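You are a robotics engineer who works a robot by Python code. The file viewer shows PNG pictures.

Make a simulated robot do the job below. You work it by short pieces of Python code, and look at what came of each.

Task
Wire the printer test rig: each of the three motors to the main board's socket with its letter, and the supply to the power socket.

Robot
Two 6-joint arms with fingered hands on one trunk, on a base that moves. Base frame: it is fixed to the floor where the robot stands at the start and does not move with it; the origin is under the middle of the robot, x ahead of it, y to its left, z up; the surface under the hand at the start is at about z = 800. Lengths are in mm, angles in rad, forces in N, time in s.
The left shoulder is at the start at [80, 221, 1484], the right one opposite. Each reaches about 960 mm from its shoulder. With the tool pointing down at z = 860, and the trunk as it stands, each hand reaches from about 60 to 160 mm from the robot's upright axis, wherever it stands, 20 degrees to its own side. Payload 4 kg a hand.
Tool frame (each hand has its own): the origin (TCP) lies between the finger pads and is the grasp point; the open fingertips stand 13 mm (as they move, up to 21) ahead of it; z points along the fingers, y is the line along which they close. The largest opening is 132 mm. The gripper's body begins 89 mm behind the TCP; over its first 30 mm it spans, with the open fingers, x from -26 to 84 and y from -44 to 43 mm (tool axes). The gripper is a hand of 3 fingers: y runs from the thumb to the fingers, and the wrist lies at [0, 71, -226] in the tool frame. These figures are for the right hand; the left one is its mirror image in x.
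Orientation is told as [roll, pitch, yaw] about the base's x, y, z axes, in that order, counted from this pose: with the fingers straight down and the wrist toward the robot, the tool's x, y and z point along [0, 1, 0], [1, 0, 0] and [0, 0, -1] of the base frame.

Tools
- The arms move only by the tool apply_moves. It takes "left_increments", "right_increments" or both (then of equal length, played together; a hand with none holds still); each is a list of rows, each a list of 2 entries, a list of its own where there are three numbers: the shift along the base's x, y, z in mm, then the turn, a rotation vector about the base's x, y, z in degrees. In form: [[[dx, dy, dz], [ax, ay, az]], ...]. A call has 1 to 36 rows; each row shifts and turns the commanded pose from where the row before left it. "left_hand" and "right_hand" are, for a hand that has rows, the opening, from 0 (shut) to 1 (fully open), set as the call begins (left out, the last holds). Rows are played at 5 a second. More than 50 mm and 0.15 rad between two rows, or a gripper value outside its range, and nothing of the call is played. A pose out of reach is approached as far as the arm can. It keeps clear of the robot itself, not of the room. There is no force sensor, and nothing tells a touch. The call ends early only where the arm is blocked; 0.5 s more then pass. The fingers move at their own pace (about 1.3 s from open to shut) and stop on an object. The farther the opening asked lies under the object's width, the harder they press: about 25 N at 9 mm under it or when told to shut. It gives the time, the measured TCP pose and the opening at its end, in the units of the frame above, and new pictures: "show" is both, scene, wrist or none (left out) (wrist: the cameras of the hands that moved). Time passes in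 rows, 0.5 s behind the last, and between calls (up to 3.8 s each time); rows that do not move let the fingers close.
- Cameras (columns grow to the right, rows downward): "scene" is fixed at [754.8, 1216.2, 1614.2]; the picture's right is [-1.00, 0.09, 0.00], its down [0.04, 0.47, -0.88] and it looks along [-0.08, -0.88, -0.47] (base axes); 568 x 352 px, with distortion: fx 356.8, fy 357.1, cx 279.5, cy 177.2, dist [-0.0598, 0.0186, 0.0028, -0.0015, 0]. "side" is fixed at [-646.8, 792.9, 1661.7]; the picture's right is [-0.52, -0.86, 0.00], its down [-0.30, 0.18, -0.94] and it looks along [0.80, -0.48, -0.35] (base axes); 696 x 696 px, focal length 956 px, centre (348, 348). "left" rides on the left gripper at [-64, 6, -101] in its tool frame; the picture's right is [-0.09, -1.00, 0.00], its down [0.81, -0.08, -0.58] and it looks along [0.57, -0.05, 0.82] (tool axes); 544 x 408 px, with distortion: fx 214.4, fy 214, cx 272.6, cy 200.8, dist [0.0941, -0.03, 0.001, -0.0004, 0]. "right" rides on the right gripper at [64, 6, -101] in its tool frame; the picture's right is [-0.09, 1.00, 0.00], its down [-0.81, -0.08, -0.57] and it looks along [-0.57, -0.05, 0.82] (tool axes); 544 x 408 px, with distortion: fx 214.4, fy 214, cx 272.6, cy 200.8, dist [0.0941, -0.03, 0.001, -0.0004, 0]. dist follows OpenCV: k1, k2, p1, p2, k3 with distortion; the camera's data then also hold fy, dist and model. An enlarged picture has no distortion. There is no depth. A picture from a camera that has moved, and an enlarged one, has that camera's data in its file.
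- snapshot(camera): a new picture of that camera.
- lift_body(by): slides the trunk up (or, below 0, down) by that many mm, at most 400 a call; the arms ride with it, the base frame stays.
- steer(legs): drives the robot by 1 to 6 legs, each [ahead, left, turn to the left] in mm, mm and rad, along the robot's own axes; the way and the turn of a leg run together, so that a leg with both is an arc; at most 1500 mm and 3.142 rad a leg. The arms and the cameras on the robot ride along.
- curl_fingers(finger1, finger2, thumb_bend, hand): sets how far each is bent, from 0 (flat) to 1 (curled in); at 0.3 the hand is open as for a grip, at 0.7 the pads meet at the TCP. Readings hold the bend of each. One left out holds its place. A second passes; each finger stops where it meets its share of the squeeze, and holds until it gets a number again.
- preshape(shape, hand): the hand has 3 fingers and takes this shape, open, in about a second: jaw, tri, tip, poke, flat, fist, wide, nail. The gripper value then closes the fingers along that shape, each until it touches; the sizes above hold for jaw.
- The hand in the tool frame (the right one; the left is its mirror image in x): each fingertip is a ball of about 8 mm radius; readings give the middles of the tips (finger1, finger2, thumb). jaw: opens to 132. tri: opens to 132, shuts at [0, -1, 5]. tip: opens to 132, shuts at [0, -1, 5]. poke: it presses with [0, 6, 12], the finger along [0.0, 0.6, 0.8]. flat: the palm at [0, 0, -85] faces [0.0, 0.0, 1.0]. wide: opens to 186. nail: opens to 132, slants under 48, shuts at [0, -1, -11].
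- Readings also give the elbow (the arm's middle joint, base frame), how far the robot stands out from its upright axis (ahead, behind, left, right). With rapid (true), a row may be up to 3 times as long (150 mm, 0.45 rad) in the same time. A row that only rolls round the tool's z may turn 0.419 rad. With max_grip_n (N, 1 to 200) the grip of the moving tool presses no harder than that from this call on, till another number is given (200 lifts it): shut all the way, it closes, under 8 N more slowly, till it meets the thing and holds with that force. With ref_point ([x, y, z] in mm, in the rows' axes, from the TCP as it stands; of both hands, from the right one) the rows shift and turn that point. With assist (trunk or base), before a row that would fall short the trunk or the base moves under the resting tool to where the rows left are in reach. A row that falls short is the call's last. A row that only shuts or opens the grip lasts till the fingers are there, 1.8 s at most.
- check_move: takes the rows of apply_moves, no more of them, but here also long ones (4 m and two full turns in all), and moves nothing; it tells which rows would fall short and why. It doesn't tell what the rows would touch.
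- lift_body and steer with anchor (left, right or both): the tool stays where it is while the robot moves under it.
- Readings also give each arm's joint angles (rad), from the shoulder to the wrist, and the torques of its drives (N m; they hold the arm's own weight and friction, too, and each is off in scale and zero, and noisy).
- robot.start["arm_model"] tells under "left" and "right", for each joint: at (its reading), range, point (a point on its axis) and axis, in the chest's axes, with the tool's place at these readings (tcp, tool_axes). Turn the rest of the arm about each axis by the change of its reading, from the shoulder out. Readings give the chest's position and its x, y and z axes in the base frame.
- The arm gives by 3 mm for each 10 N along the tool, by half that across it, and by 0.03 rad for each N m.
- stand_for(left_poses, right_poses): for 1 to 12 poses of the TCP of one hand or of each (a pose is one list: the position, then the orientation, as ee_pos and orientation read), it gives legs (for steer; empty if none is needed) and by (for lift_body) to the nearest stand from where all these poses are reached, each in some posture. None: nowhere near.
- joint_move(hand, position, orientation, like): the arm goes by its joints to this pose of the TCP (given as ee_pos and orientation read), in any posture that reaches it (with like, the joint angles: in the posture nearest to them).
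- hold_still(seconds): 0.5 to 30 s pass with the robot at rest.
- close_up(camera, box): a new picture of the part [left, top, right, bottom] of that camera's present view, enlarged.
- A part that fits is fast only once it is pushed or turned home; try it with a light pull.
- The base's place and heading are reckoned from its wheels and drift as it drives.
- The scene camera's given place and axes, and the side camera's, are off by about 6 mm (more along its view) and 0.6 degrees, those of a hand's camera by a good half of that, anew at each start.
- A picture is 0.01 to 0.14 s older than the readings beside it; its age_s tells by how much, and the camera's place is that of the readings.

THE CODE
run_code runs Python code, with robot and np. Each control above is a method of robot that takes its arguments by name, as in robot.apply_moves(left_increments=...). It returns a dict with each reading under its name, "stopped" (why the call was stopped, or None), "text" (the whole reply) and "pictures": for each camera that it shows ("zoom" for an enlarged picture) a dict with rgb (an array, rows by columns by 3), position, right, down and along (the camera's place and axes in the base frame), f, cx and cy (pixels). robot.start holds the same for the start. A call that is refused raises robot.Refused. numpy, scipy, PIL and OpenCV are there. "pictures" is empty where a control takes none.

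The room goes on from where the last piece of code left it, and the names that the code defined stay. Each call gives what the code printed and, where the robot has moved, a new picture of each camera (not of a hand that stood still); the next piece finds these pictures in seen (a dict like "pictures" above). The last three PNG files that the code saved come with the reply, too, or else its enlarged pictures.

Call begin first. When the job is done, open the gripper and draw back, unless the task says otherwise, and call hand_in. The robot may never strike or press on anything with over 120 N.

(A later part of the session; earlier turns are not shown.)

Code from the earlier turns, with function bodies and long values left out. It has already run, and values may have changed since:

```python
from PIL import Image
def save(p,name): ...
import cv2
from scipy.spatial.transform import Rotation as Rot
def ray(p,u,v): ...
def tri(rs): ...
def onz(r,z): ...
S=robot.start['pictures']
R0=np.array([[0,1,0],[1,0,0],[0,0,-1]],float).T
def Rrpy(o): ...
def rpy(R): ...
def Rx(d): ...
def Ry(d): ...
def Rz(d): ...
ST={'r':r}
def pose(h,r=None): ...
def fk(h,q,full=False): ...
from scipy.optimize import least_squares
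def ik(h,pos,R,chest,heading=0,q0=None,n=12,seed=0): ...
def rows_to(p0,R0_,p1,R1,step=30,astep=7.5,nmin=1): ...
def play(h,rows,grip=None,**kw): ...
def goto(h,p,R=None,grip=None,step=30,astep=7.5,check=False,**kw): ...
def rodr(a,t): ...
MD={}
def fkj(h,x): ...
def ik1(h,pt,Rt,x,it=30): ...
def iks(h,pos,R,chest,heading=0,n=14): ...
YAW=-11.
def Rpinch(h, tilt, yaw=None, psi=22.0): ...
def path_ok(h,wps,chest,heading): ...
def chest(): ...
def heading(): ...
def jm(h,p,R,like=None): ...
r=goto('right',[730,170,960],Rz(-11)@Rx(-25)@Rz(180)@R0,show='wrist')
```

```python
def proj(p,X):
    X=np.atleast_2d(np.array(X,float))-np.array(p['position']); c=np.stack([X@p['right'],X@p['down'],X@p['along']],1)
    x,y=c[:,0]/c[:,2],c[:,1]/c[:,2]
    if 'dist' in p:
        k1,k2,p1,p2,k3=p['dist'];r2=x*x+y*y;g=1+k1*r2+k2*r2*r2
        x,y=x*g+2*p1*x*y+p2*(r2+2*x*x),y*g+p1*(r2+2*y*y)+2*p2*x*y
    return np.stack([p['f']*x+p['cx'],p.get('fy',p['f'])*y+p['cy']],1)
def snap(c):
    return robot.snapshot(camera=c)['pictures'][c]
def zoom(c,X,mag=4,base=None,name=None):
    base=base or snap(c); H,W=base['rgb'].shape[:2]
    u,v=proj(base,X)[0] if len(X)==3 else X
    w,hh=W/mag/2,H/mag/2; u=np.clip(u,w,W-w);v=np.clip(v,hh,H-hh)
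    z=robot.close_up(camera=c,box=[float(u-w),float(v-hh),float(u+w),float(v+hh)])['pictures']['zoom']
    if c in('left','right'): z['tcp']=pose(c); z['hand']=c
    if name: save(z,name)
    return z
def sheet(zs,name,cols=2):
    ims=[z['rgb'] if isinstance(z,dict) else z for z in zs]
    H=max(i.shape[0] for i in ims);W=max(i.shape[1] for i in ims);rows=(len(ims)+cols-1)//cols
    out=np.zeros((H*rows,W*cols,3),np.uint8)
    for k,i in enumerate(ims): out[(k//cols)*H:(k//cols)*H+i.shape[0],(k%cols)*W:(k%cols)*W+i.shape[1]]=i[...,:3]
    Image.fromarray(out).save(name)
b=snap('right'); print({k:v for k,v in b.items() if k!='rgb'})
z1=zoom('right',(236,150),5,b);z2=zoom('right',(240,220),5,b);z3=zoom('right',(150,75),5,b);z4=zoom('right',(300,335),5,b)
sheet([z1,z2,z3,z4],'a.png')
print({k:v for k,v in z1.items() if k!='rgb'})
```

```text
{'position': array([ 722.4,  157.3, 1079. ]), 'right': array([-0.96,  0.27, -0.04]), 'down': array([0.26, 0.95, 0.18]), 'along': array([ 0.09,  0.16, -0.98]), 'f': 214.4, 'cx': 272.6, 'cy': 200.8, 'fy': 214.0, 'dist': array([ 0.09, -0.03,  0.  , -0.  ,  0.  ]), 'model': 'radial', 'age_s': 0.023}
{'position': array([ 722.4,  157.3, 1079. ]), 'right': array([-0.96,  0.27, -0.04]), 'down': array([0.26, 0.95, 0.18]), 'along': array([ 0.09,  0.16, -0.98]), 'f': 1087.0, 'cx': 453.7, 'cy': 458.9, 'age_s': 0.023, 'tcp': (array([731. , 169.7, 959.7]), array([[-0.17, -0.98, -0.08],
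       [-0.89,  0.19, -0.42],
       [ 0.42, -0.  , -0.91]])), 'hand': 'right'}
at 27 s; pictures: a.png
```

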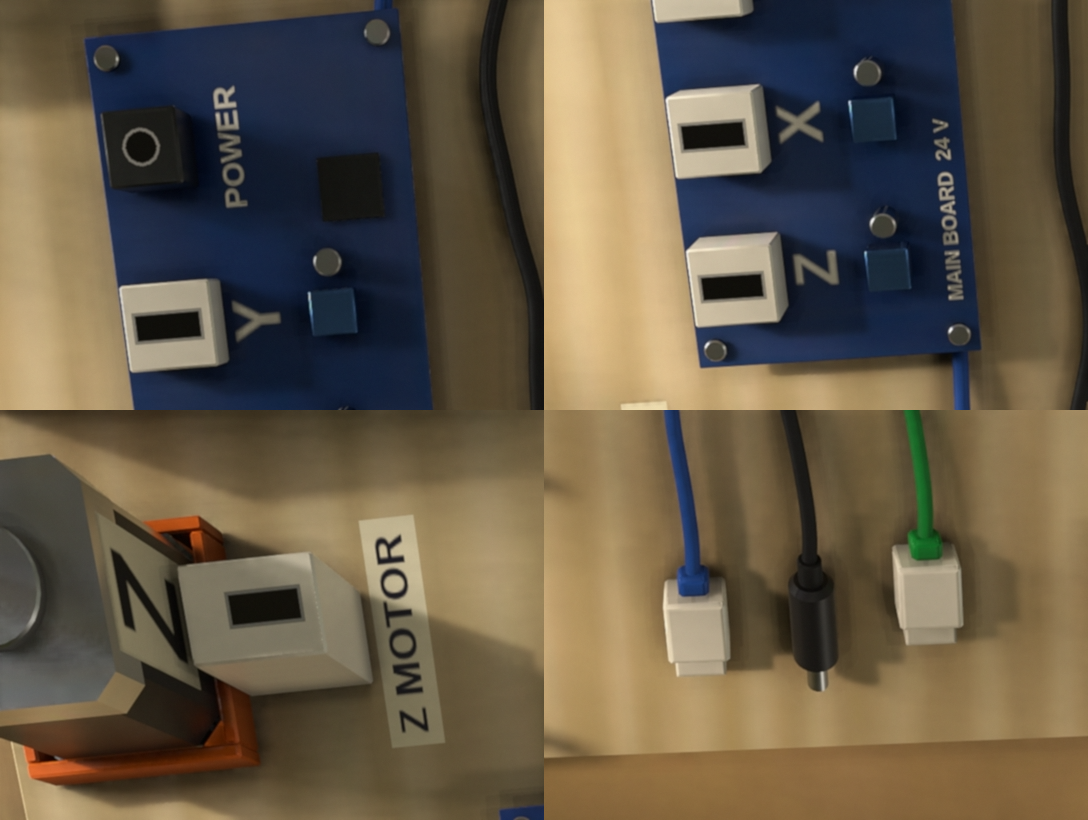

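```python
CAM0={'right':dict(p=np.array([64,6,-101.])),'left':dict(p=np.array([-64,6,-101.]))}
for h in ('right','left'):
    b=snap(h);p,R=pose(h)
    CAM0[h]=dict(p=R.T@(b['position']-p),R=R.T@np.stack([b['right'],b['down'],b['along']],1)); print(CAM0[h])
def look_pose(h,X,R,dist):
    c=CAM0[h]; al=R@c['R'][:,2]
    return np.array(X)-al*dist-R@c['p']
VIEWS={'right':[],'left':[]}
def tiles(h,Xs,mag=3):
    ST['r']=robot.hold_still(seconds=0.5)
    b=snap(h); b['tcp']=pose(h); zs=[]
    for X in Xs:
        u,v=proj(b,X)[0]
        if 40<u<504 and 30<v<378: zs.append(zoom(h,X,mag,b))
    VIEWS[h].append(dict(tcp=pose(h),base=b,z=zs)); return zs
TG=[(780,135,845),(795,215,845),(830,50,855),(760,-20,860),(875,280,855),(890,354,855)]
cands=[(-25,0,0,230),(-5,0,0,220),(25,0,0,230),(0,-20,-25,220),(-10,20,-20,230),(-30,-15,-10,190),(10,-10,-50,200)]
for roll,pit,yw,d in cands:
    R=Rz(-11+yw)@Ry(pit)@Rx(roll)@Rz(180)@R0; p=look_pose('right',[800,140,845],R,d)
    print(roll,pit,yw,p,[np.round(x,1).tolist() for x in iks('right',p,R,chest(),heading()) if x[4]<0])
```

```text
{'p': array([  63.  ,    5.86, -102.26]), 'R': array([[-0.09, -0.81, -0.57],
       [ 1.  , -0.08, -0.05],
       [-0.  , -0.58,  0.82]])}
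{'p': array([ -65.61,    5.81, -100.97]), 'R': array([[-0.09,  0.81,  0.57],
       [-1.  , -0.08, -0.05],
       [ 0.  , -0.57,  0.82]])}
-25 0 0 [789.12 115.25 951.83] [[-0.7, 1.0, 0.5, -0.8, -1.4, -2.3]]
-5 0 0 [783.91  85.76 927.73] [[-0.6, 0.6, 1.2, -0.6, -1.3, -2.3]]
25 0 0 [775.3   44.16 893.47] [[-0.4, 0.3, 1.5, -0.1, -1.0, -2.4]]
0 -20 -25 [737.2  107.37 915.97] [[-0.8, 0.5, 1.2, -1.0, -1.5, -1.7]]
-10 20 -20 [796.09  80.37 937.59] [[-0.5, 1.0, 0.5, -0.4, -1.4, -2.1]]
-30 -15 -10 [775.02 135.22 910.58] []
10 -10 -50 [739.65 121.69 894.69] [[-0.8, 0.6, 1.0, -0.9, -1.7, -1.3]]
at 27 s; pictures: none, as the robot has not moved
```

```python
tiles('right',TG)
for roll,pit,yw,d in [(-25,0,0,230),(-5,0,0,235),(25,0,0,300),(0,-20,-25,250),(10,-10,-50,260),(-10,20,-20,245),(0,15,15,240)]:
    R=Rz(-11+yw)@Ry(pit)@Rx(roll)@Rz(180)@R0; p=look_pose('right',[800,140,845],R,d); p[2]=max(p[2],940)
    r=goto('right',p,R); 
    if r['stopped']: break
    tiles('right',TG)
sheet([v['base'] for v in VIEWS['right']],'a.png',3)
```

```text
right at [788.3 115.8 952.3] err [-0.82  0.55  0.47] [-0.06 -0.11  0.08] open 131.7
right at [781.9  75.8 939.5] err [ 0.18 -2.74 -1.19] [0.15 0.09 0.25] open 131.7
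right at [759.7 -14.6 938.9] err [-0.51  0.03 -1.1 ] [-0.14  0.26  0.14] open 131.7
right at [718.5 101.6 939.4] err [-0.63  2.38 -0.6 ] [ 0.07 -0.54 -0.11] open 131.7
right at [697.5 109.5 941.1] err [-0.  -0.7  1.1] [-0.04  0.01  0.17] open 131.7
right at [797.9  74.  951.4] err [1.72 1.09 0.8 ] [-0.16  0.09 -0.25] open 131.7
right at [821.3  65.3 939.8] err [-1.91 -1.35 -0.2 ] [-0.33 -0.07  0.36] open 131.7
at 44 s; pictures: scene, right, side, a.png
```

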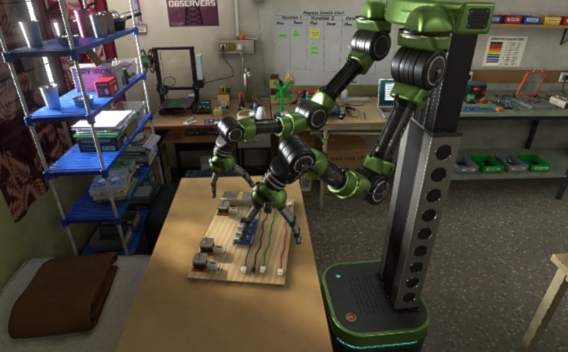

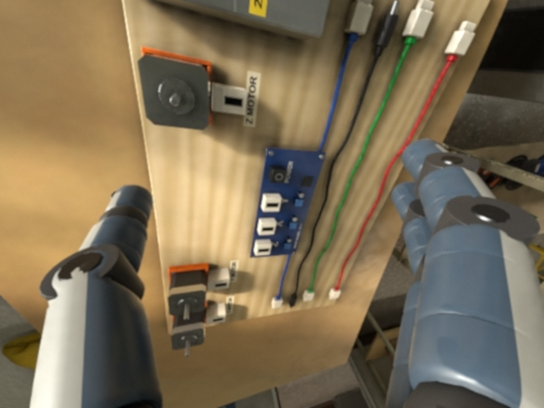

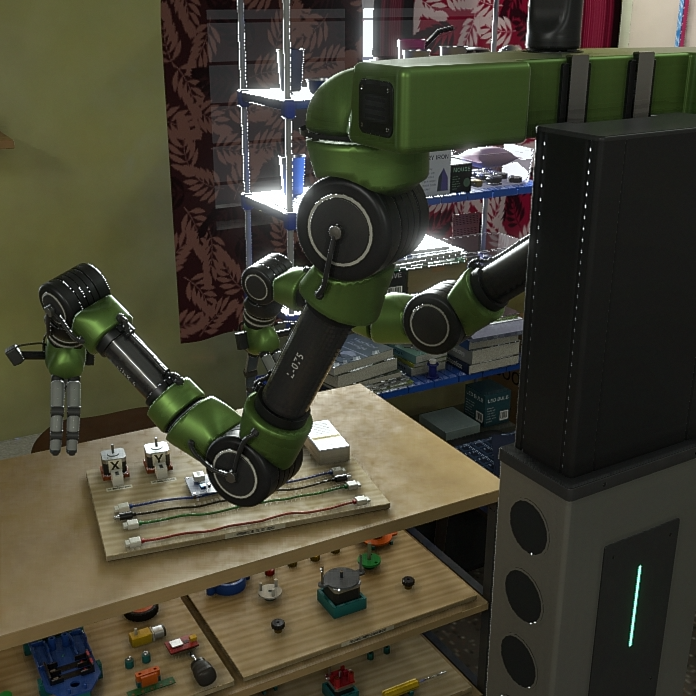

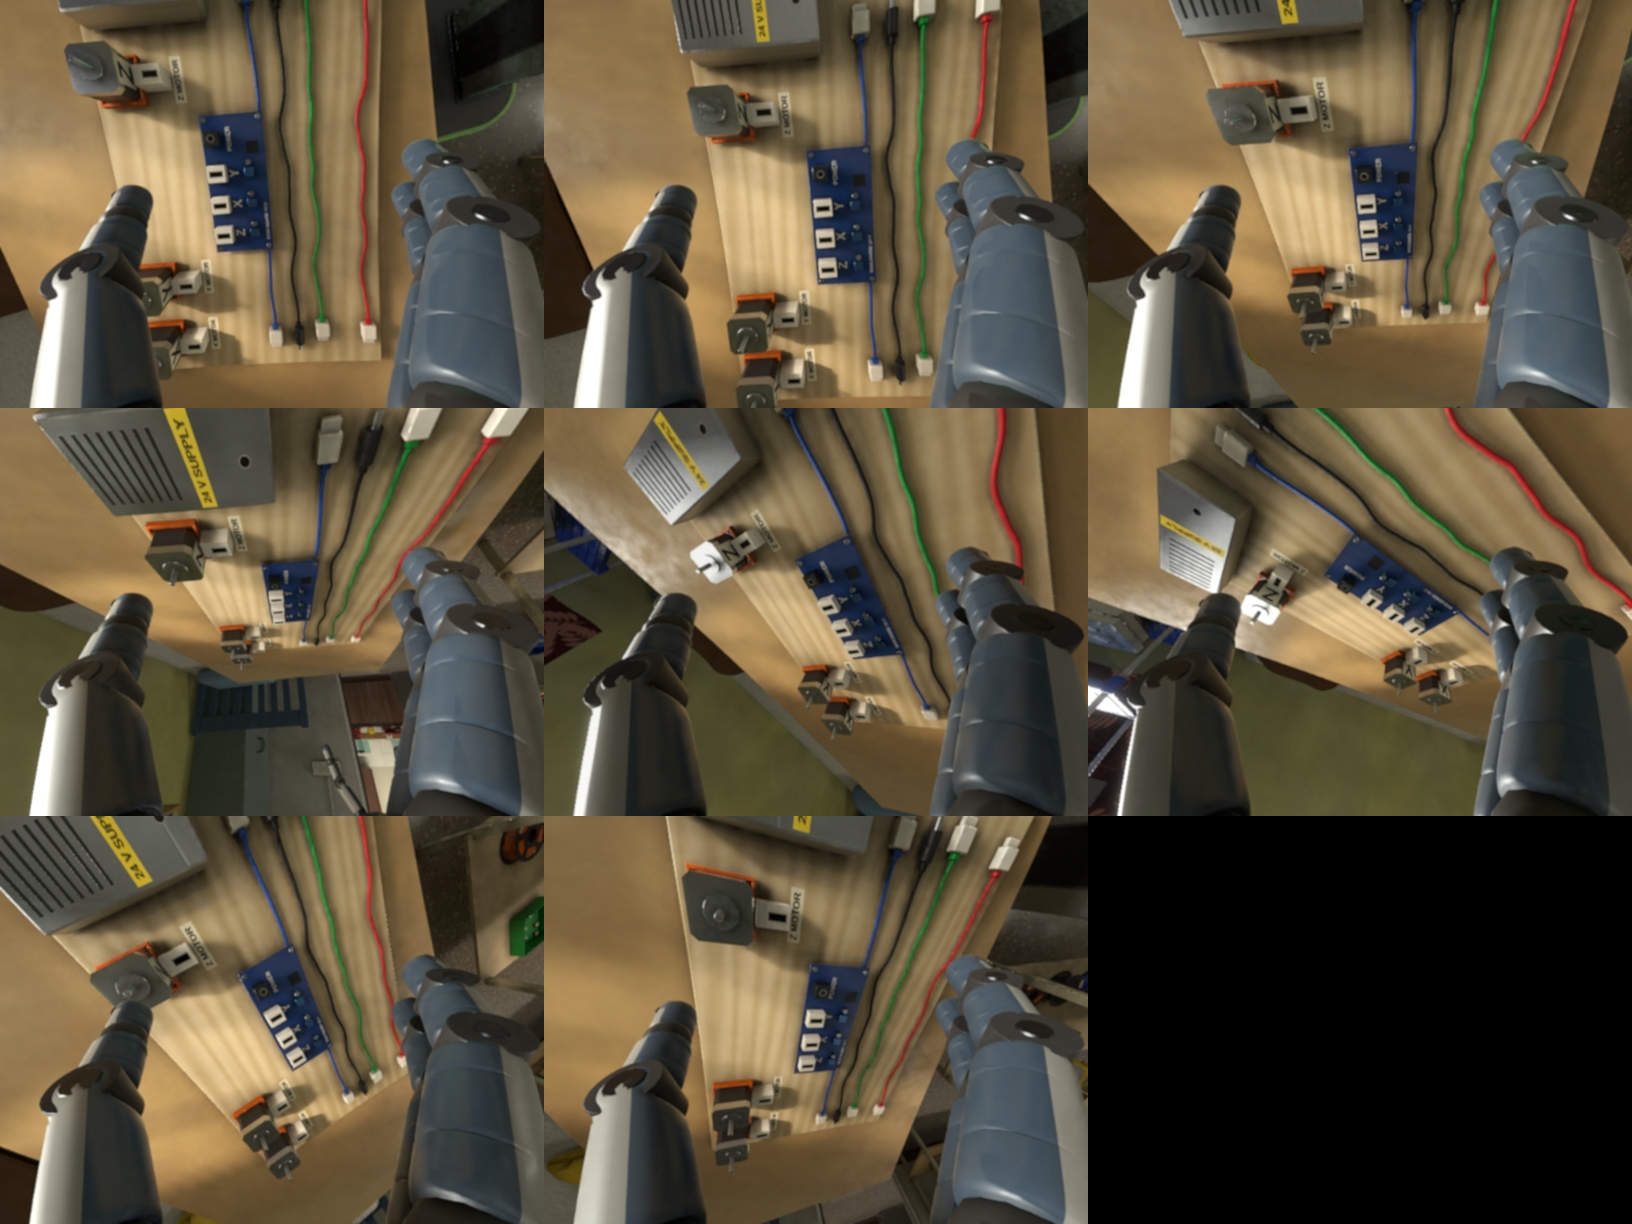

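```python
for v in VIEWS['right']:
    p,R=v['tcp'];b=v['base']
    print(R.T@(b['position']-p), Rot.from_matrix(R.T@np.stack([b['right'],b['down'],b['along']],1)@CAM0['right']['R'].T).as_rotvec(degrees=True))
def ortho(z,C,half=20,res=0.2,A=None):
    A=Rz(YAW) if A is None else A
    n=int(2*half/res); g=(np.arange(n)-(n-1)/2)*res
    # image right = -v (A[:,1]), image up = +u (A[:,0])
    P=np.array(C,float)[None,None]-g[None,:,None]*A[:,1]-g[:,None,None]*A[:,0]
    uv=proj(z,P.reshape(-1,3)).reshape(n,n,2).astype(np.float32)
    return cv2.remap(z['rgb'],uv[...,0],uv[...,1],cv2.INTER_CUBIC),P
def best(v,X):
    bs=None;bd=-1e9
    for z in v['z']:
        u,w=proj(z,X)[0];H,W=z['rgb'].shape[:2];d=min(u,W-u,w,H-w)
        if d>bd:bs,bd=z,d
    return bs if bd>25 else None
V=VIEWS['right']
G={}
for k,(a,b_,c) in {'bP':((212,138),(820-544,174),(1364-1088,176)),'bY':((215,174),(822-544,208),(1365-1088,204)),'bX':((220,205),(824-544,238),(1369-1088,229)),'bZ':((223,236),(827-544,269),(1370-1088,251)),
  'mZ':((149,74),(764-544,112),(1299-1088,110)),'mY':((187,286),(790-544,320),(1338-1088,286)),'mX':((194,348),(795-544,382),(1344-1088,319))}.items():
    G[k],e=tri([ray(V[0]['base'],*a),ray(V[1]['base'],*b_),ray(V[2]['base'],*c)]);print(k,G[k],e)
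G['sup'],e=tri([ray(V[3]['base'],244,462-408),ray(V[4]['base'],703-544,429-408),ray(S['right'],386,100)]);print(G['sup'],e)
ims=[]
for k in G:
    for v in V:
        z=best(v,G[k]); ims.append(ortho(z,G[k],16,0.2)[0] if z else np.zeros((160,160,3),np.uint8))
sheet(ims,'a.png',8)
```

```text
[  62.9     5.78 -102.31] [ 0.01  0.01 -0.01]
[  62.72    5.29 -100.95] [ 0.04  0.12 -0.01]
[  62.14    6.85 -100.9 ] [-0.01 -0.05  0.15]
[ 62.55   5.05 -99.84] [ 0.26 -0.11  0.17]
[  63.76    4.63 -100.28] [ 0.02 -0.   -0.05]
[  63.19    6.17 -100.83] [ 0.14 -0.02 -0.11]
[  65.09    5.51 -101.26] [ 0.15  0.23 -0.08]
[  64.25    4.74 -100.7 ] [0.22 0.15 0.02]
bP [788.26 113.07 838.32] [0.41, 0.5, 0.12]
bY [797.64 150.16 833.5 ] [1.29, 1.06, 1.0]
bX [803.66 185.67 833.71] [1.19, 0.51, 1.65]
bZ [811.72 223.19 832.29] [1.89, 0.85, 1.54]
mZ [827.48  37.36 837.13] [1.45, 0.62, 1.08]
mY [871.8  271.3  836.64] [1.74, 1.66, 1.42]
mX [891.51 356.39 831.96] [2.91, 2.18, 2.6]
[770.63 -36.77 845.03] [1.57, 3.15, 4.53]
at 44 s; pictures: a.png
```

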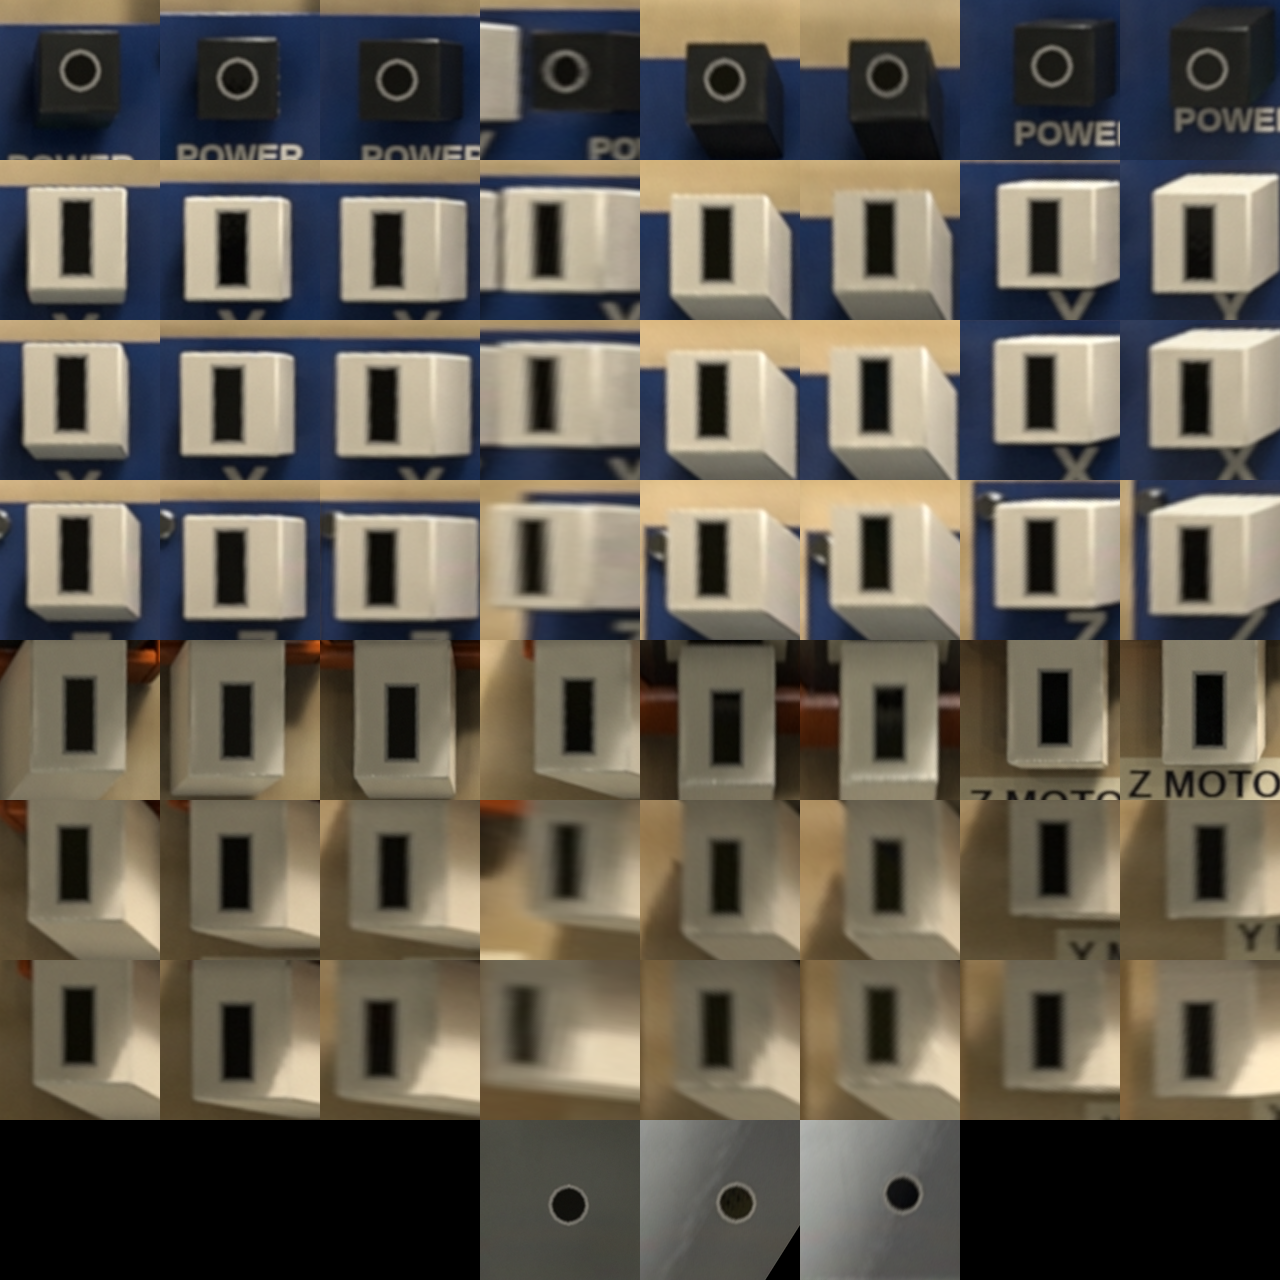

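```python
from scipy import ndimage as ndi
def slot_center(z,C,round_=False,half=14,res=0.1):
    im,P=ortho(z,C,half,res); g=ndi.gaussian_filter(im.astype(float).mean(2),1); n=g.shape[0]
    yy,xx=np.mgrid[:n,:n]-(n-1)/2
    if round_:
        m=int(5.5/res);y,x=(np.mgrid[-m:m+1,-m:m+1])*res;rr=np.hypot(x,y)
        T=np.exp(-((rr-3.75)/0.5)**2)-0.15*(rr<3)
    else:
        m=int(9/res);y,x=(np.mgrid[-m:m+1,-int(5/res):int(5/res)+1])*res
        T=1-ndi.gaussian_filter(((abs(x)<2.9)&(abs(y)<7.3)).astype(float),3)
    s=cv2.matchTemplate(g.astype(np.float32),T.astype(np.float32),cv2.TM_CCOEFF_NORMED)
    i,j=np.unravel_index(s.argmax(),s.shape)
    X=P[i+T.shape[0]//2,j+T.shape[1]//2]
    return X,float(s.max())
def camR(z): return np.stack([z['right'],z['down'],z['along']],1)
def collect(V,G):
    obs=[]
    for vi,v in enumerate(V):
        for k in G:
            z=best(v,G[k])
            if z is None: continue
            o,_=np.array(z['position']),0; d=G[k]-o
            if abs(d[2])/np.linalg.norm(d)<0.5: continue
            X,s=slot_center(z,G[k],k in('bP','sup'))
            if s<0.6: print('weak',vi,k,s);continue
            c=camR(z).T@(X-o); obs.append((vi,k,c/np.linalg.norm(c)))
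    return obs
def ba(V,G,obs,mode='cam',h='right',sig=(0.05,0.0001),verbose=True):
    keys=[k for k in G if sum(o[1]==k for o in obs)>=2]; obs=[o for o in obs if o[1] in keys]; nv=len(V)
    def cam(x,vi):
        v=V[vi]
        if mode=='cam': o,R=np.array(v['base']['position']),camR(v['base'])
        else: p,Rt=v['tcp']; o,R=p+Rt@CAM0[h]['p'],Rt@CAM0[h]['R']
        e=x[6+3*len(keys)+6*vi:][:6]
        return o+R@x[:3]+e[:3]*sig[0], Rot.from_rotvec(e[3:]*sig[1]).as_matrix()@R@Rot.from_rotvec(x[3:6]).as_matrix()
    def f(x):
        cs=[cam(x,i) for i in range(nv)];r=[]
        for vi,k,c in obs:
            o,R=cs[vi];X=x[6+3*keys.index(k):][:3]; r+=list(np.cross(R@c,X-o)/0.1)
        return np.r_[r,x[:3]/4,x[3:6]/0.008,x[6+3*len(keys):]]
    x0=np.r_[np.zeros(6),np.concatenate([G[k] for k in keys]),np.zeros(6*nv)]
    o=least_squares(f,x0,x_scale='jac');x=o.x
    res=f(x)[:3*len(obs)].reshape(-1,3)*0.1
    if verbose: print(mode,'rms mm',np.sqrt((res**2).sum(1).mean()),'mount',x[:3],np.degrees(x[3:6]));print(x[6+3*len(keys):].reshape(-1,6)*np.r_[[sig[0]]*3,[np.degrees(sig[1])]*3])
    return x[:6],{k:x[6+3*i:][:3] for i,k in enumerate(keys)}
obs=collect(V,G)
for mode in('cam','tcp'):
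    m,G2=ba(V,G,obs,mode,sig=(0.01,0.00001)); print(G2)
m,G2=ba(V,G,obs,'cam',sig=(0.7,0.002)); print(G2)
```

```text
weak 5 sup 0.5056048631668091
cam rms mm 0.6554633265776645 mount [-1.19 -1.79  7.9 ] [ 0.4   0.54 -0.14]
[[-0.02 -0.02 -0.01 -0.    0.   -0.  ]
 [ 0.02  0.01  0.01  0.   -0.    0.  ]
 [ 0.03 -0.05 -0.03 -0.   -0.   -0.  ]
 [-0.02 -0.01 -0.01 -0.    0.    0.  ]
 [-0.01  0.02  0.01  0.    0.    0.  ]
 [-0.   -0.03 -0.01 -0.    0.   -0.  ]
 [ 0.    0.03  0.01  0.   -0.    0.  ]
 [-0.    0.04  0.04  0.    0.   -0.  ]]
{'bP': array([787.87, 111.66, 834.47]), 'bY': array([794.88, 148.99, 831.36]), 'bX': array([801.55, 184.43, 831.01]), 'bZ': array([808.24, 219.86, 830.94]), 'mZ': array([826.56,  37.27, 831.63]), 'mY': array([870.33, 268.15, 830.62]), 'mX': array([885.17, 346.7 , 830.65]), 'sup': array([769.23, -35.83, 843.97])}
tcp rms mm 0.6068474388945367 mount [-0.89 -7.62 12.22] [-0.24 -0.12 -0.05]
[[ 0.01  0.01  0.    0.   -0.    0.  ]
 [ 0.01  0.01 -0.    0.   -0.   -0.  ]
 [-0.05  0.03  0.01  0.    0.    0.  ]
 [ 0.01  0.    0.    0.   -0.   -0.  ]
 [-0.   -0.02 -0.01 -0.    0.   -0.  ]
 [ 0.02  0.02  0.03  0.   -0.    0.  ]
 [-0.03 -0.03 -0.02 -0.    0.    0.  ]
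 [ 0.03 -0.03 -0.02 -0.   -0.   -0.  ]]
{'bP': array([788.59, 109.76, 833.57]), 'bY': array([795.8 , 146.55, 830.72]), 'bX': array([802.75, 181.48, 830.64]), 'bZ': array([809.64, 216.5 , 830.67]), 'mZ': array([826.13,  36.24, 830.96]), 'mY': array([871.38, 263.96, 831.16]), 'mX': array([886.82, 341.87, 831.75]), 'sup': array([768.89, -35.83, 841.6 ])}
cam rms mm 0.03322814377790019 mount [-0.06 -1.57  3.71] [0.14 0.25 0.09]
[[-0.08  0.22 -0.5  -0.03  0.06  0.05]
 [ 0.37 -0.49 -0.05  0.03 -0.06  0.  ]
 [ 0.46 -0.92 -0.22 -0.07 -0.08  0.03]
 [-0.17 -0.11 -0.12 -0.04  0.01  0.09]
 [-0.15 -0.    0.43 -0.02 -0.04  0.  ]
 [-0.11 -0.    0.04  0.03  0.03 -0.1 ]
 [-0.23  0.97 -0.32  0.07  0.04 -0.  ]
 [-0.1   0.33  0.75  0.05  0.04 -0.07]]
{'bP': array([788.02, 111.9 , 835.63]), 'bY': array([795.37, 149.71, 832.61]), 'bX': array([802.4 , 185.53, 832.59]), 'bZ': array([809.4 , 221.39, 832.6 ]), 'mZ': array([826.81,  36.26, 832.63]), 'mY': array([872.66, 270.03, 832.6 ]), 'mX': array([888.3 , 349.74, 832.7 ]), 'sup': array([768.02, -37.75, 844.73])}
at 44 s; pictures: none, as the robot has not moved
```

```python
def withcam(z,o,R):
    z=dict(z); z['position']=o; z['right'],z['down'],z['along']=R[:,0],R[:,1],R[:,2]; return z
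MOUNT={'right':m.copy(),'left':np.zeros(6)}
MAP=dict(G2)
def mounted(z,h):
    R=camR(z);m=MOUNT[h]; return np.array(z['position'])+R@m[:3],R@Rot.from_rotvec(m[3:]).as_matrix()
def fitcam(o0,R0_,ob,sp=1.0,sr=0.003):
    def f(e):
        o=o0+e[:3]*sp;R=Rot.from_rotvec(e[3:]*sr).as_matrix()@R0_
        return np.r_[np.concatenate([np.cross(R@c,X-o)/0.06 for X,c in ob]),e]
    e=least_squares(f,np.zeros(6)).x
    return o0+e[:3]*sp,Rot.from_rotvec(e[3:]*sr).as_matrix()@R0_,np.abs(f(e)[:-6]).max()*0.06
for vi,v in enumerate(V):
    o,R,e=fitcam(*mounted(v['base'],'right'),[(MAP[k],c) for i,k,c in obs if i==vi]); v['o'],v['R']=o,R
    v['zc']=[withcam(z,o,R) for z in v['z']]; v['bc']=withcam(v['base'],o,R)
def bestc(v,X): return best(dict(z=v['zc']),X)
X=MAP['mZ']+[20,-4,5]
zs=[bestc(V[i],X) for i in (0,2,4,7)]
sheet(zs,'a.png')
U=(MAP['bZ']-MAP['bP']);print(np.degrees(np.arctan2(U[1],U[0]))-90)
```

```text
-11.046434800256264
at 44 s; pictures: a.png
```

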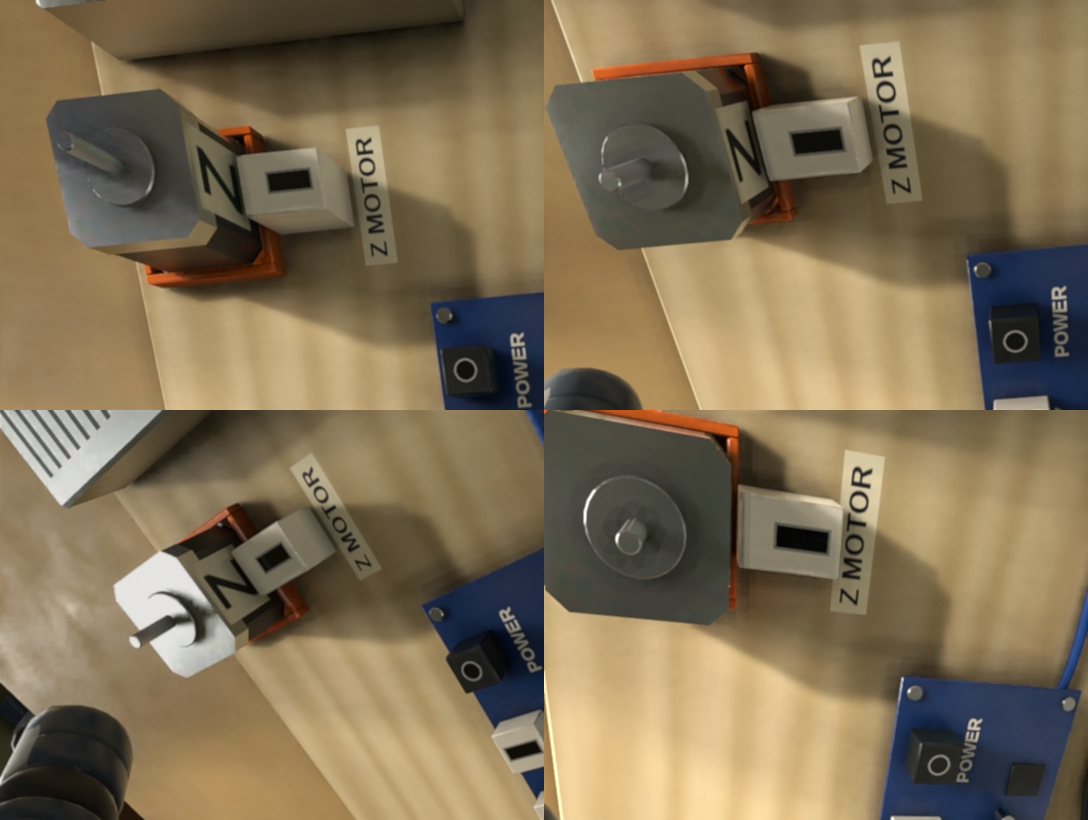

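```python
A=Rz(-11.05)
def rig(X,O=None): return A.T@(np.array(X)-(MAP['mZ'] if O is None else O))
off=[(0,0),(544,0),(0,410),(544,410)]
def T(lst,zs=zs): return tri([ray(zs[i],u-off[i][0],v-off[i][1]) for i,u,v in lst])
for n,l in {'top front corner -v':[(0,181,108),(1,715,92),(2,189,571),(3,730,456)],'top front +v':[(0,202,221),(1,741,223),(2,236,645),(3,729,613)],
 'shaft':[(0,65,142),(1,610,182),(2,135,643),(3,627,541)],'label':[(0,347,128),(1,860,45),(2,290,464),(3,845,450)],'label2':[(0,397,263),(1,922,201),(2,381,568),(3,866,614)],
 'sock rear':[(0,237,155),(1,753,110),(2,232,553),(3,738,487)],'screw':[(0,444,316),(1,982,270),(2,436,614),(3,914,692)]}.items():
    X,e=T(l);print(n,X,rig(X),e)
r=goto('right',[650,30,900],Rz(-11)@Rx(-35)@Rz(180)@R0)
b=snap('right'); 
za=zoom('right',[606,5,820],5,b);zb=zoom('right',[672,-10,820],3,b)
sheet([za,zb],'a.png')
```

```text
top front corner -v [843.38  17.54 850.88] [ 19.84 -15.19  18.26] [0.79, 1.52, 4.6, 3.23]
top front +v [849.72  49.71 853.42] [19.9 17.6 20.8] [1.01, 0.95, 1.64, 0.36]
shaft [867.72  28.43 872.34] [41.65  0.16 39.72] [0.08, 0.22, 0.39, 0.46]
label [809.03  15.74 811.48] [-13.52 -23.54 -21.14] [0.17, 0.34, 0.64, 0.46]
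label2 [806.5   64.02 812.35] [-25.26  23.36 -20.28] [0.28, 0.23, 0.27, 0.27]
sock rear [841.88  23.32 830.91] [17.27 -9.81 -1.72] [0.34, 0.37, 0.92, 0.71]
screw [793.03  89.42 822.48] [-43.34  45.7  -10.14] [0.21, 0.05, 0.2, 0.22]
right at [649.6  30.3 901.4] err [-0.4  0.3  1.4] [ 0.03 -0.12 -0.15] open 131.7
at 46 s; pictures: scene, right, side, a.png
```

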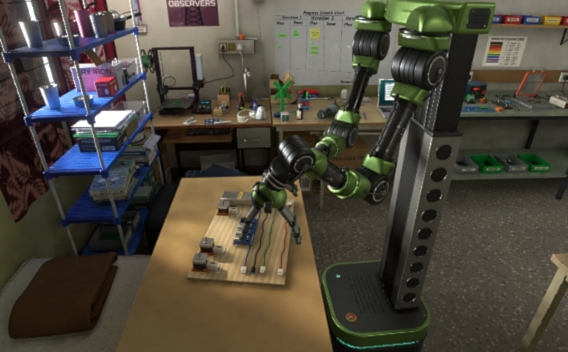

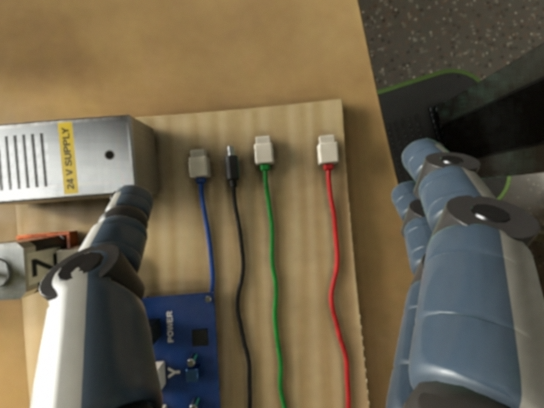

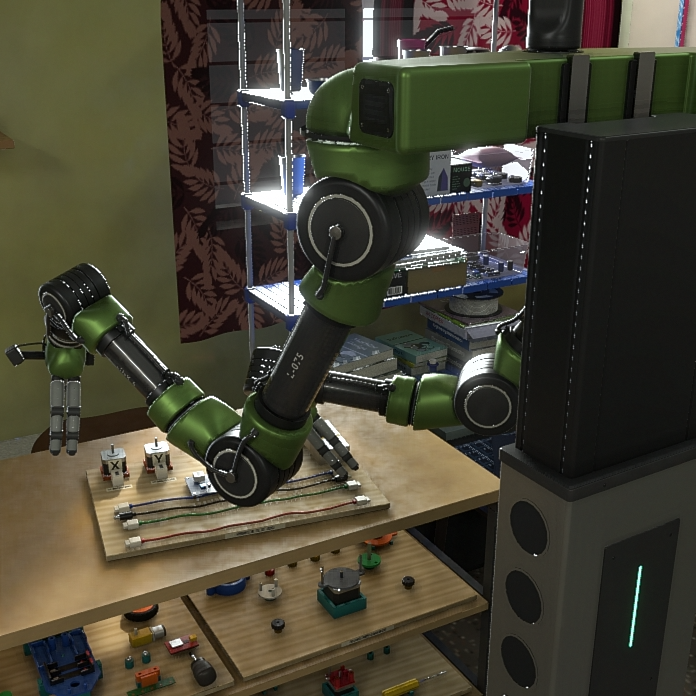

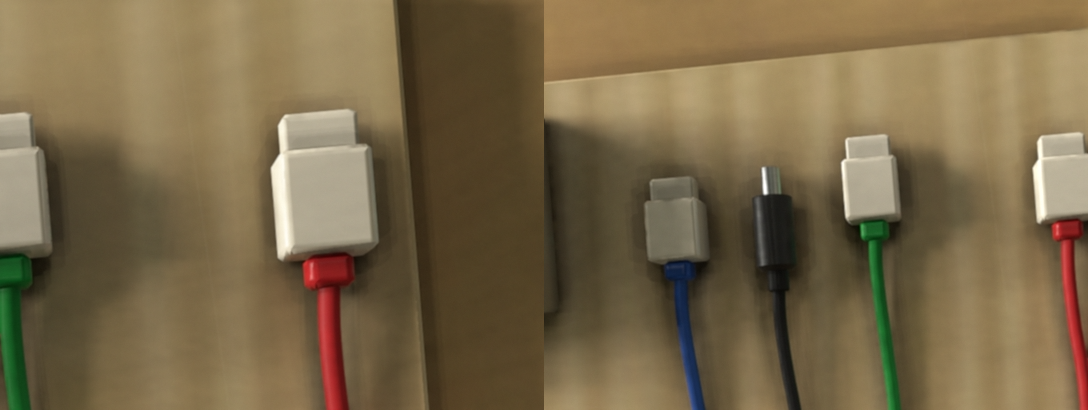

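```python
ims=[]
for f1,f2,tb in [(0,0,0),(0.15,0.5,0.5),(1.0,0.3,0.3),(1.0,0.65,0.65),(0.85,0.6,0.6),(0.45,0.655,0.655)]:
    r=robot.curl_fingers(finger1=f1,finger2=f2,thumb_bend=tb,hand='left'); r=robot.hold_still(seconds=0.7);ST['r']=r
    print((f1,f2,tb),r['left_fingertips'],r['left_bend'],r['left_opening'])
    ims.append(snap('left')); ims.append(zoom('side',(60,400),4)['rgb'][::2,::2])
sheet(ims,'a.png',4)
```

```text
(0, 0, 0) [[-12.2, 103.2, -13.0], [11.3, 102.6, -13.2], [-0.7, -104.2, -15.2]] [0.01, 0.01, 0.03] 192.2
(0.15, 0.5, 0.5) [[-12.2, 89.7, -3.2], [11.7, 42.3, 5.9], [0.4, -42.8, 4.1]] [0.14, 0.49, 0.5] 118.3
(1.0, 0.3, 0.3) [[-11.9, -12.9, -6.8], [12.2, 72.8, 4.5], [0.0, -74.6, 3.8]] [0.81, 0.3, 0.3] 48.9
(1.0, 0.65, 0.65) [[-11.8, -21.8, -43.8], [11.8, 17.0, 6.0], [0.3, -17.0, 3.8]] [1.0, 0.64, 0.65] 34.4
(0.85, 0.6, 0.6) [[-12.1, -13.7, -17.1], [12.7, 25.2, 5.5], [-0.1, -25.1, 4.3]] [0.85, 0.6, 0.6] 11.0
(0.45, 0.655, 0.655) [[-11.5, 49.3, 5.5], [12.3, 15.1, 5.2], [0.7, -17.3, 4.3]] [0.45, 0.65, 0.65] 52.6
at 59 s; pictures: scene, left, side
```

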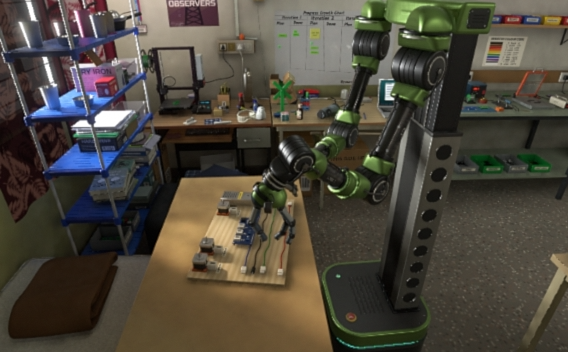

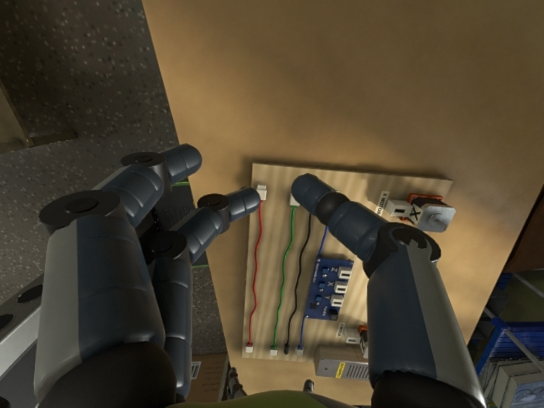

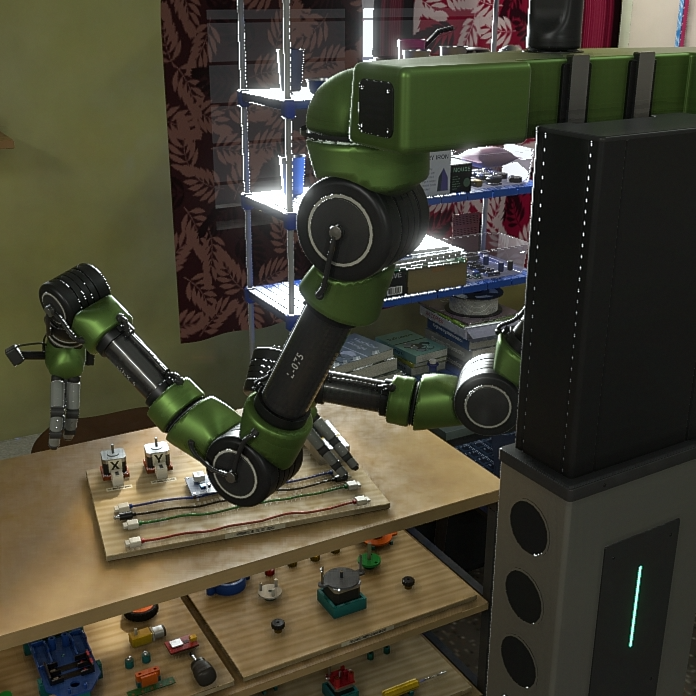

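```python
sheet([ims[i] for i in (6,7,10,11)],'b.png',2)
```

```text
at 59 s; pictures: b.png
```

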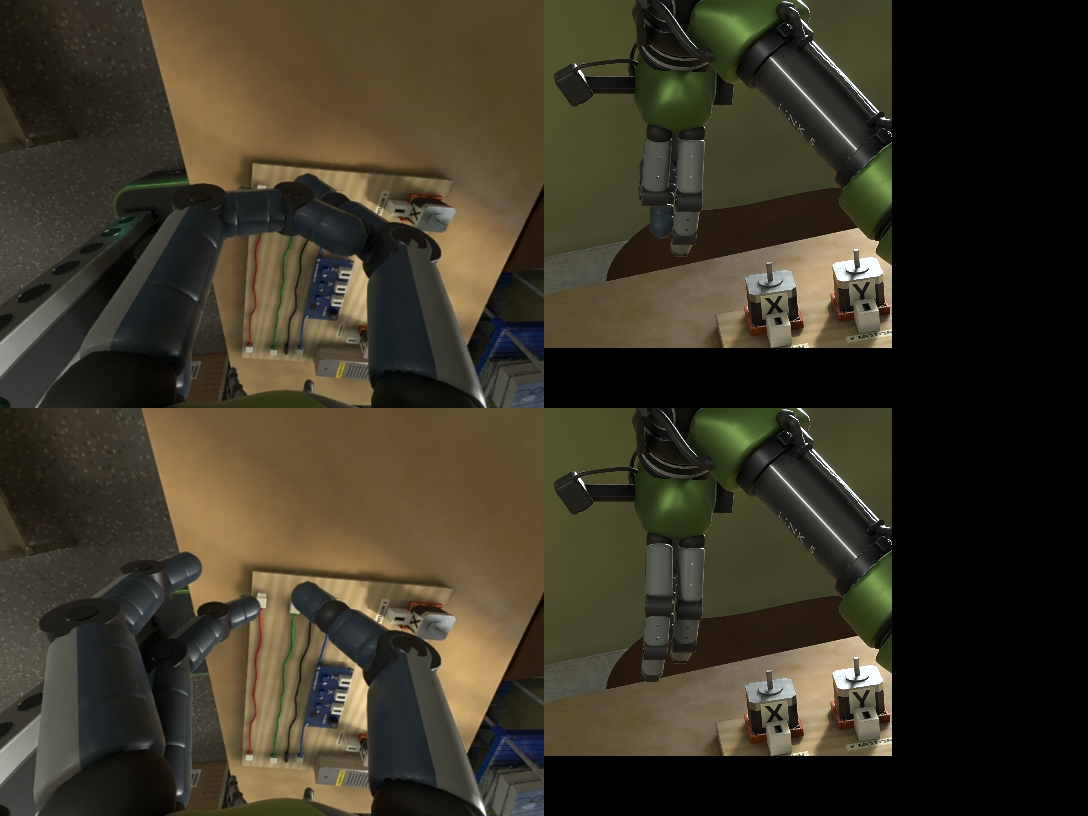

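```python
z_top=withcam(za,*mounted(za,'right')); z_top2=withcam(zb,*mounted(zb,'right'))
CMD={h:pose(h) for h in('left','right')}
CP={'right':np.array([-6,0,4.7]),'left':np.array([6,0,4.7])}
def fuse(h,w=0.25):
    p,R=pose(h);pc,Rc=CMD[h]
    if np.linalg.norm(p-pc)>4.5 or Rot.from_matrix(R@Rc.T).magnitude()>0.025: print('  resync',h,p-pc,Rot.from_matrix(R@Rc.T).as_rotvec(degrees=True)); w=1
    CMD[h]=(pc+w*(p-pc),Rot.from_rotvec(w*Rot.from_matrix(R@Rc.T).as_rotvec()).as_matrix()@Rc)
def mv(h,P,R=None,ref=None,step=30,astep=7.5,w=0.25,quiet=False,nmin=1,**kw):
    """move so that tool point ref (default pinch centre) goes to P, straight"""
    ref=CP[h] if ref is None else np.array(ref,float); p0,Ra=CMD[h]; R=Ra if R is None else R
    P0=p0+Ra@ref; rv=Rot.from_matrix(R@Ra.T).as_rotvec(degrees=True); P=np.array(P,float)
    n=max(nmin,int(np.ceil(np.linalg.norm(P-P0)/step)),int(np.ceil(np.linalg.norm(rv)/astep)))
    rows=[];pp=p0
    for i in range(1,n+1):
        Ri=Rot.from_rotvec(rv*i/n,degrees=True).as_matrix()@Ra; pi=P0+(P-P0)*i/n-Ri@ref
        rows.append([(pi-pp).tolist(),(rv/n).tolist()]);pp=pi
    r=play(h,rows,**kw); CMD[h]=(pp,R); d=pose(h)[0]-pp
    if r['stopped']: CMD[h]=pose(h)
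    elif w>0: fuse(h,w)
    if not quiet: print(h,'pinch',pinch(h),'read-cmd',d,'q',r[h+'_joint angles'])
    return r
def pinch(h): return CMD[h][0]+CMD[h][1]@CP[h]
def curl(h,f1=None,f2=None,tb=None):
    a={k:v for k,v in dict(finger1=f1,finger2=f2,thumb_bend=tb).items() if v is not None}
    r=robot.curl_fingers(hand=h,**a);ST['r']=r;print(h,'tips',r[h+'_fingertips'],r[h+'_bend']);return r
Xr=np.mean([onz(ray(z_top,*uv),823) for uv in [(279,153),(372,145),(378,254),(287,260)]],0);print(Xr)
curl('right',0,0.6,0.63)
mv('right',Xr+[0,0,45],Rpinch('right',50))
b=snap('right'); za2=zoom('right',Xr,4,b,name='a.png'); za2=withcam(za2,*mounted(za2,'right'))
```

```text
[597.11   6.83 823.  ]
right tips [[11.7, 104.1, -13.4], [-11.8, 29.3, 7.9], [0.3, -20.4, 4.1]] [0.0, 0.56, 0.62]
right pinch [597.15   6.6  867.91] read-cmd [ 0.18 -0.93 -0.38] q [-0.888, 0.342, 0.0, 1.246, -0.824, -1.682, -2.796]
at 61 s; pictures: scene, right, side, a.png
```

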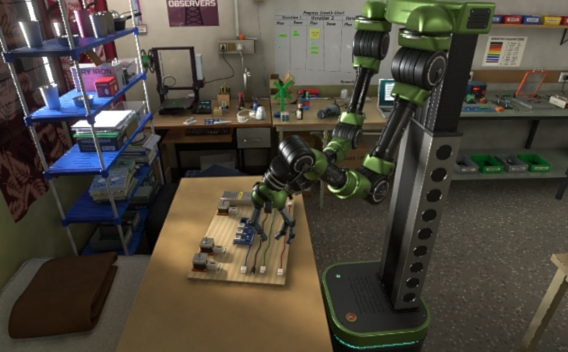

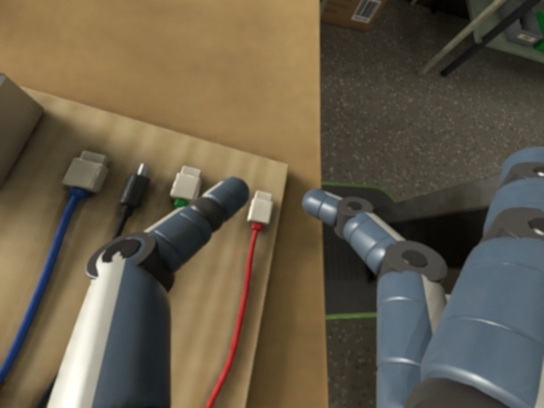

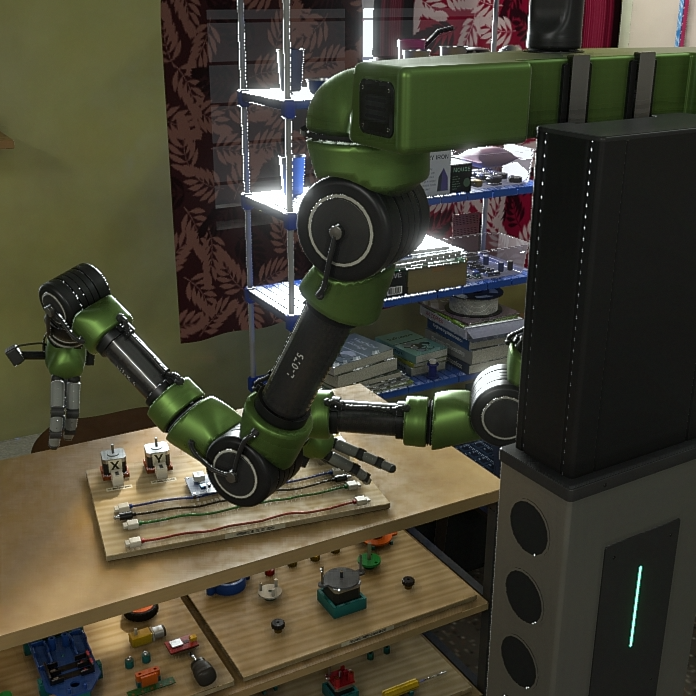

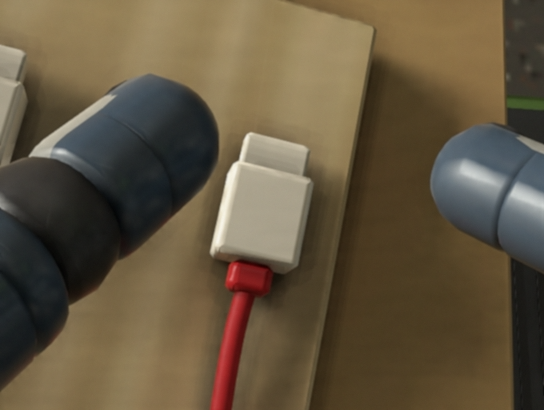

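```python
for uv,uv2 in zip([(279,150),(371,145),(378,254),(287,260)],[(233,161),(312,179),(292,266),(212,250)]):
    print(onz(ray(z_top,*uv),823),onz(ray(za2,*uv2),823))
curl('left',0.2,0.2,0.2)
Rl=Rz(-11)@Rx(-25)@Rz(180)@R0
mv('left',[715,430,900],Rl)
b=snap('left'); zl1=zoom('left',[680,395,818],5,b); zl2=zoom('left',[745,383,818],5,b)
sheet([zl1,zl2],'a.png')
```

```text
[602.96  -4.53 823.  ] [603.78  -3.75 823.  ]
[587.43  -0.91 823.  ] [588.18  -0.97 823.  ]
[591.33  17.77 823.  ] [592.15  16.22 823.  ]
[606.76  14.45 823.  ] [607.42  13.63 823.  ]
left tips [[-11.6, 81.2, 1.9], [11.8, 74.4, 4.4], [0.2, -81.5, 1.0]] [0.23, 0.3, 0.3]
left pinch [715.52 429.38 899.81] read-cmd [ 2.08 -2.49 -0.72] q [0.654, 0.403, 0.0, 1.353, 0.77, -1.511, 2.51]
at 64 s; pictures: scene, left, side, a.png
```

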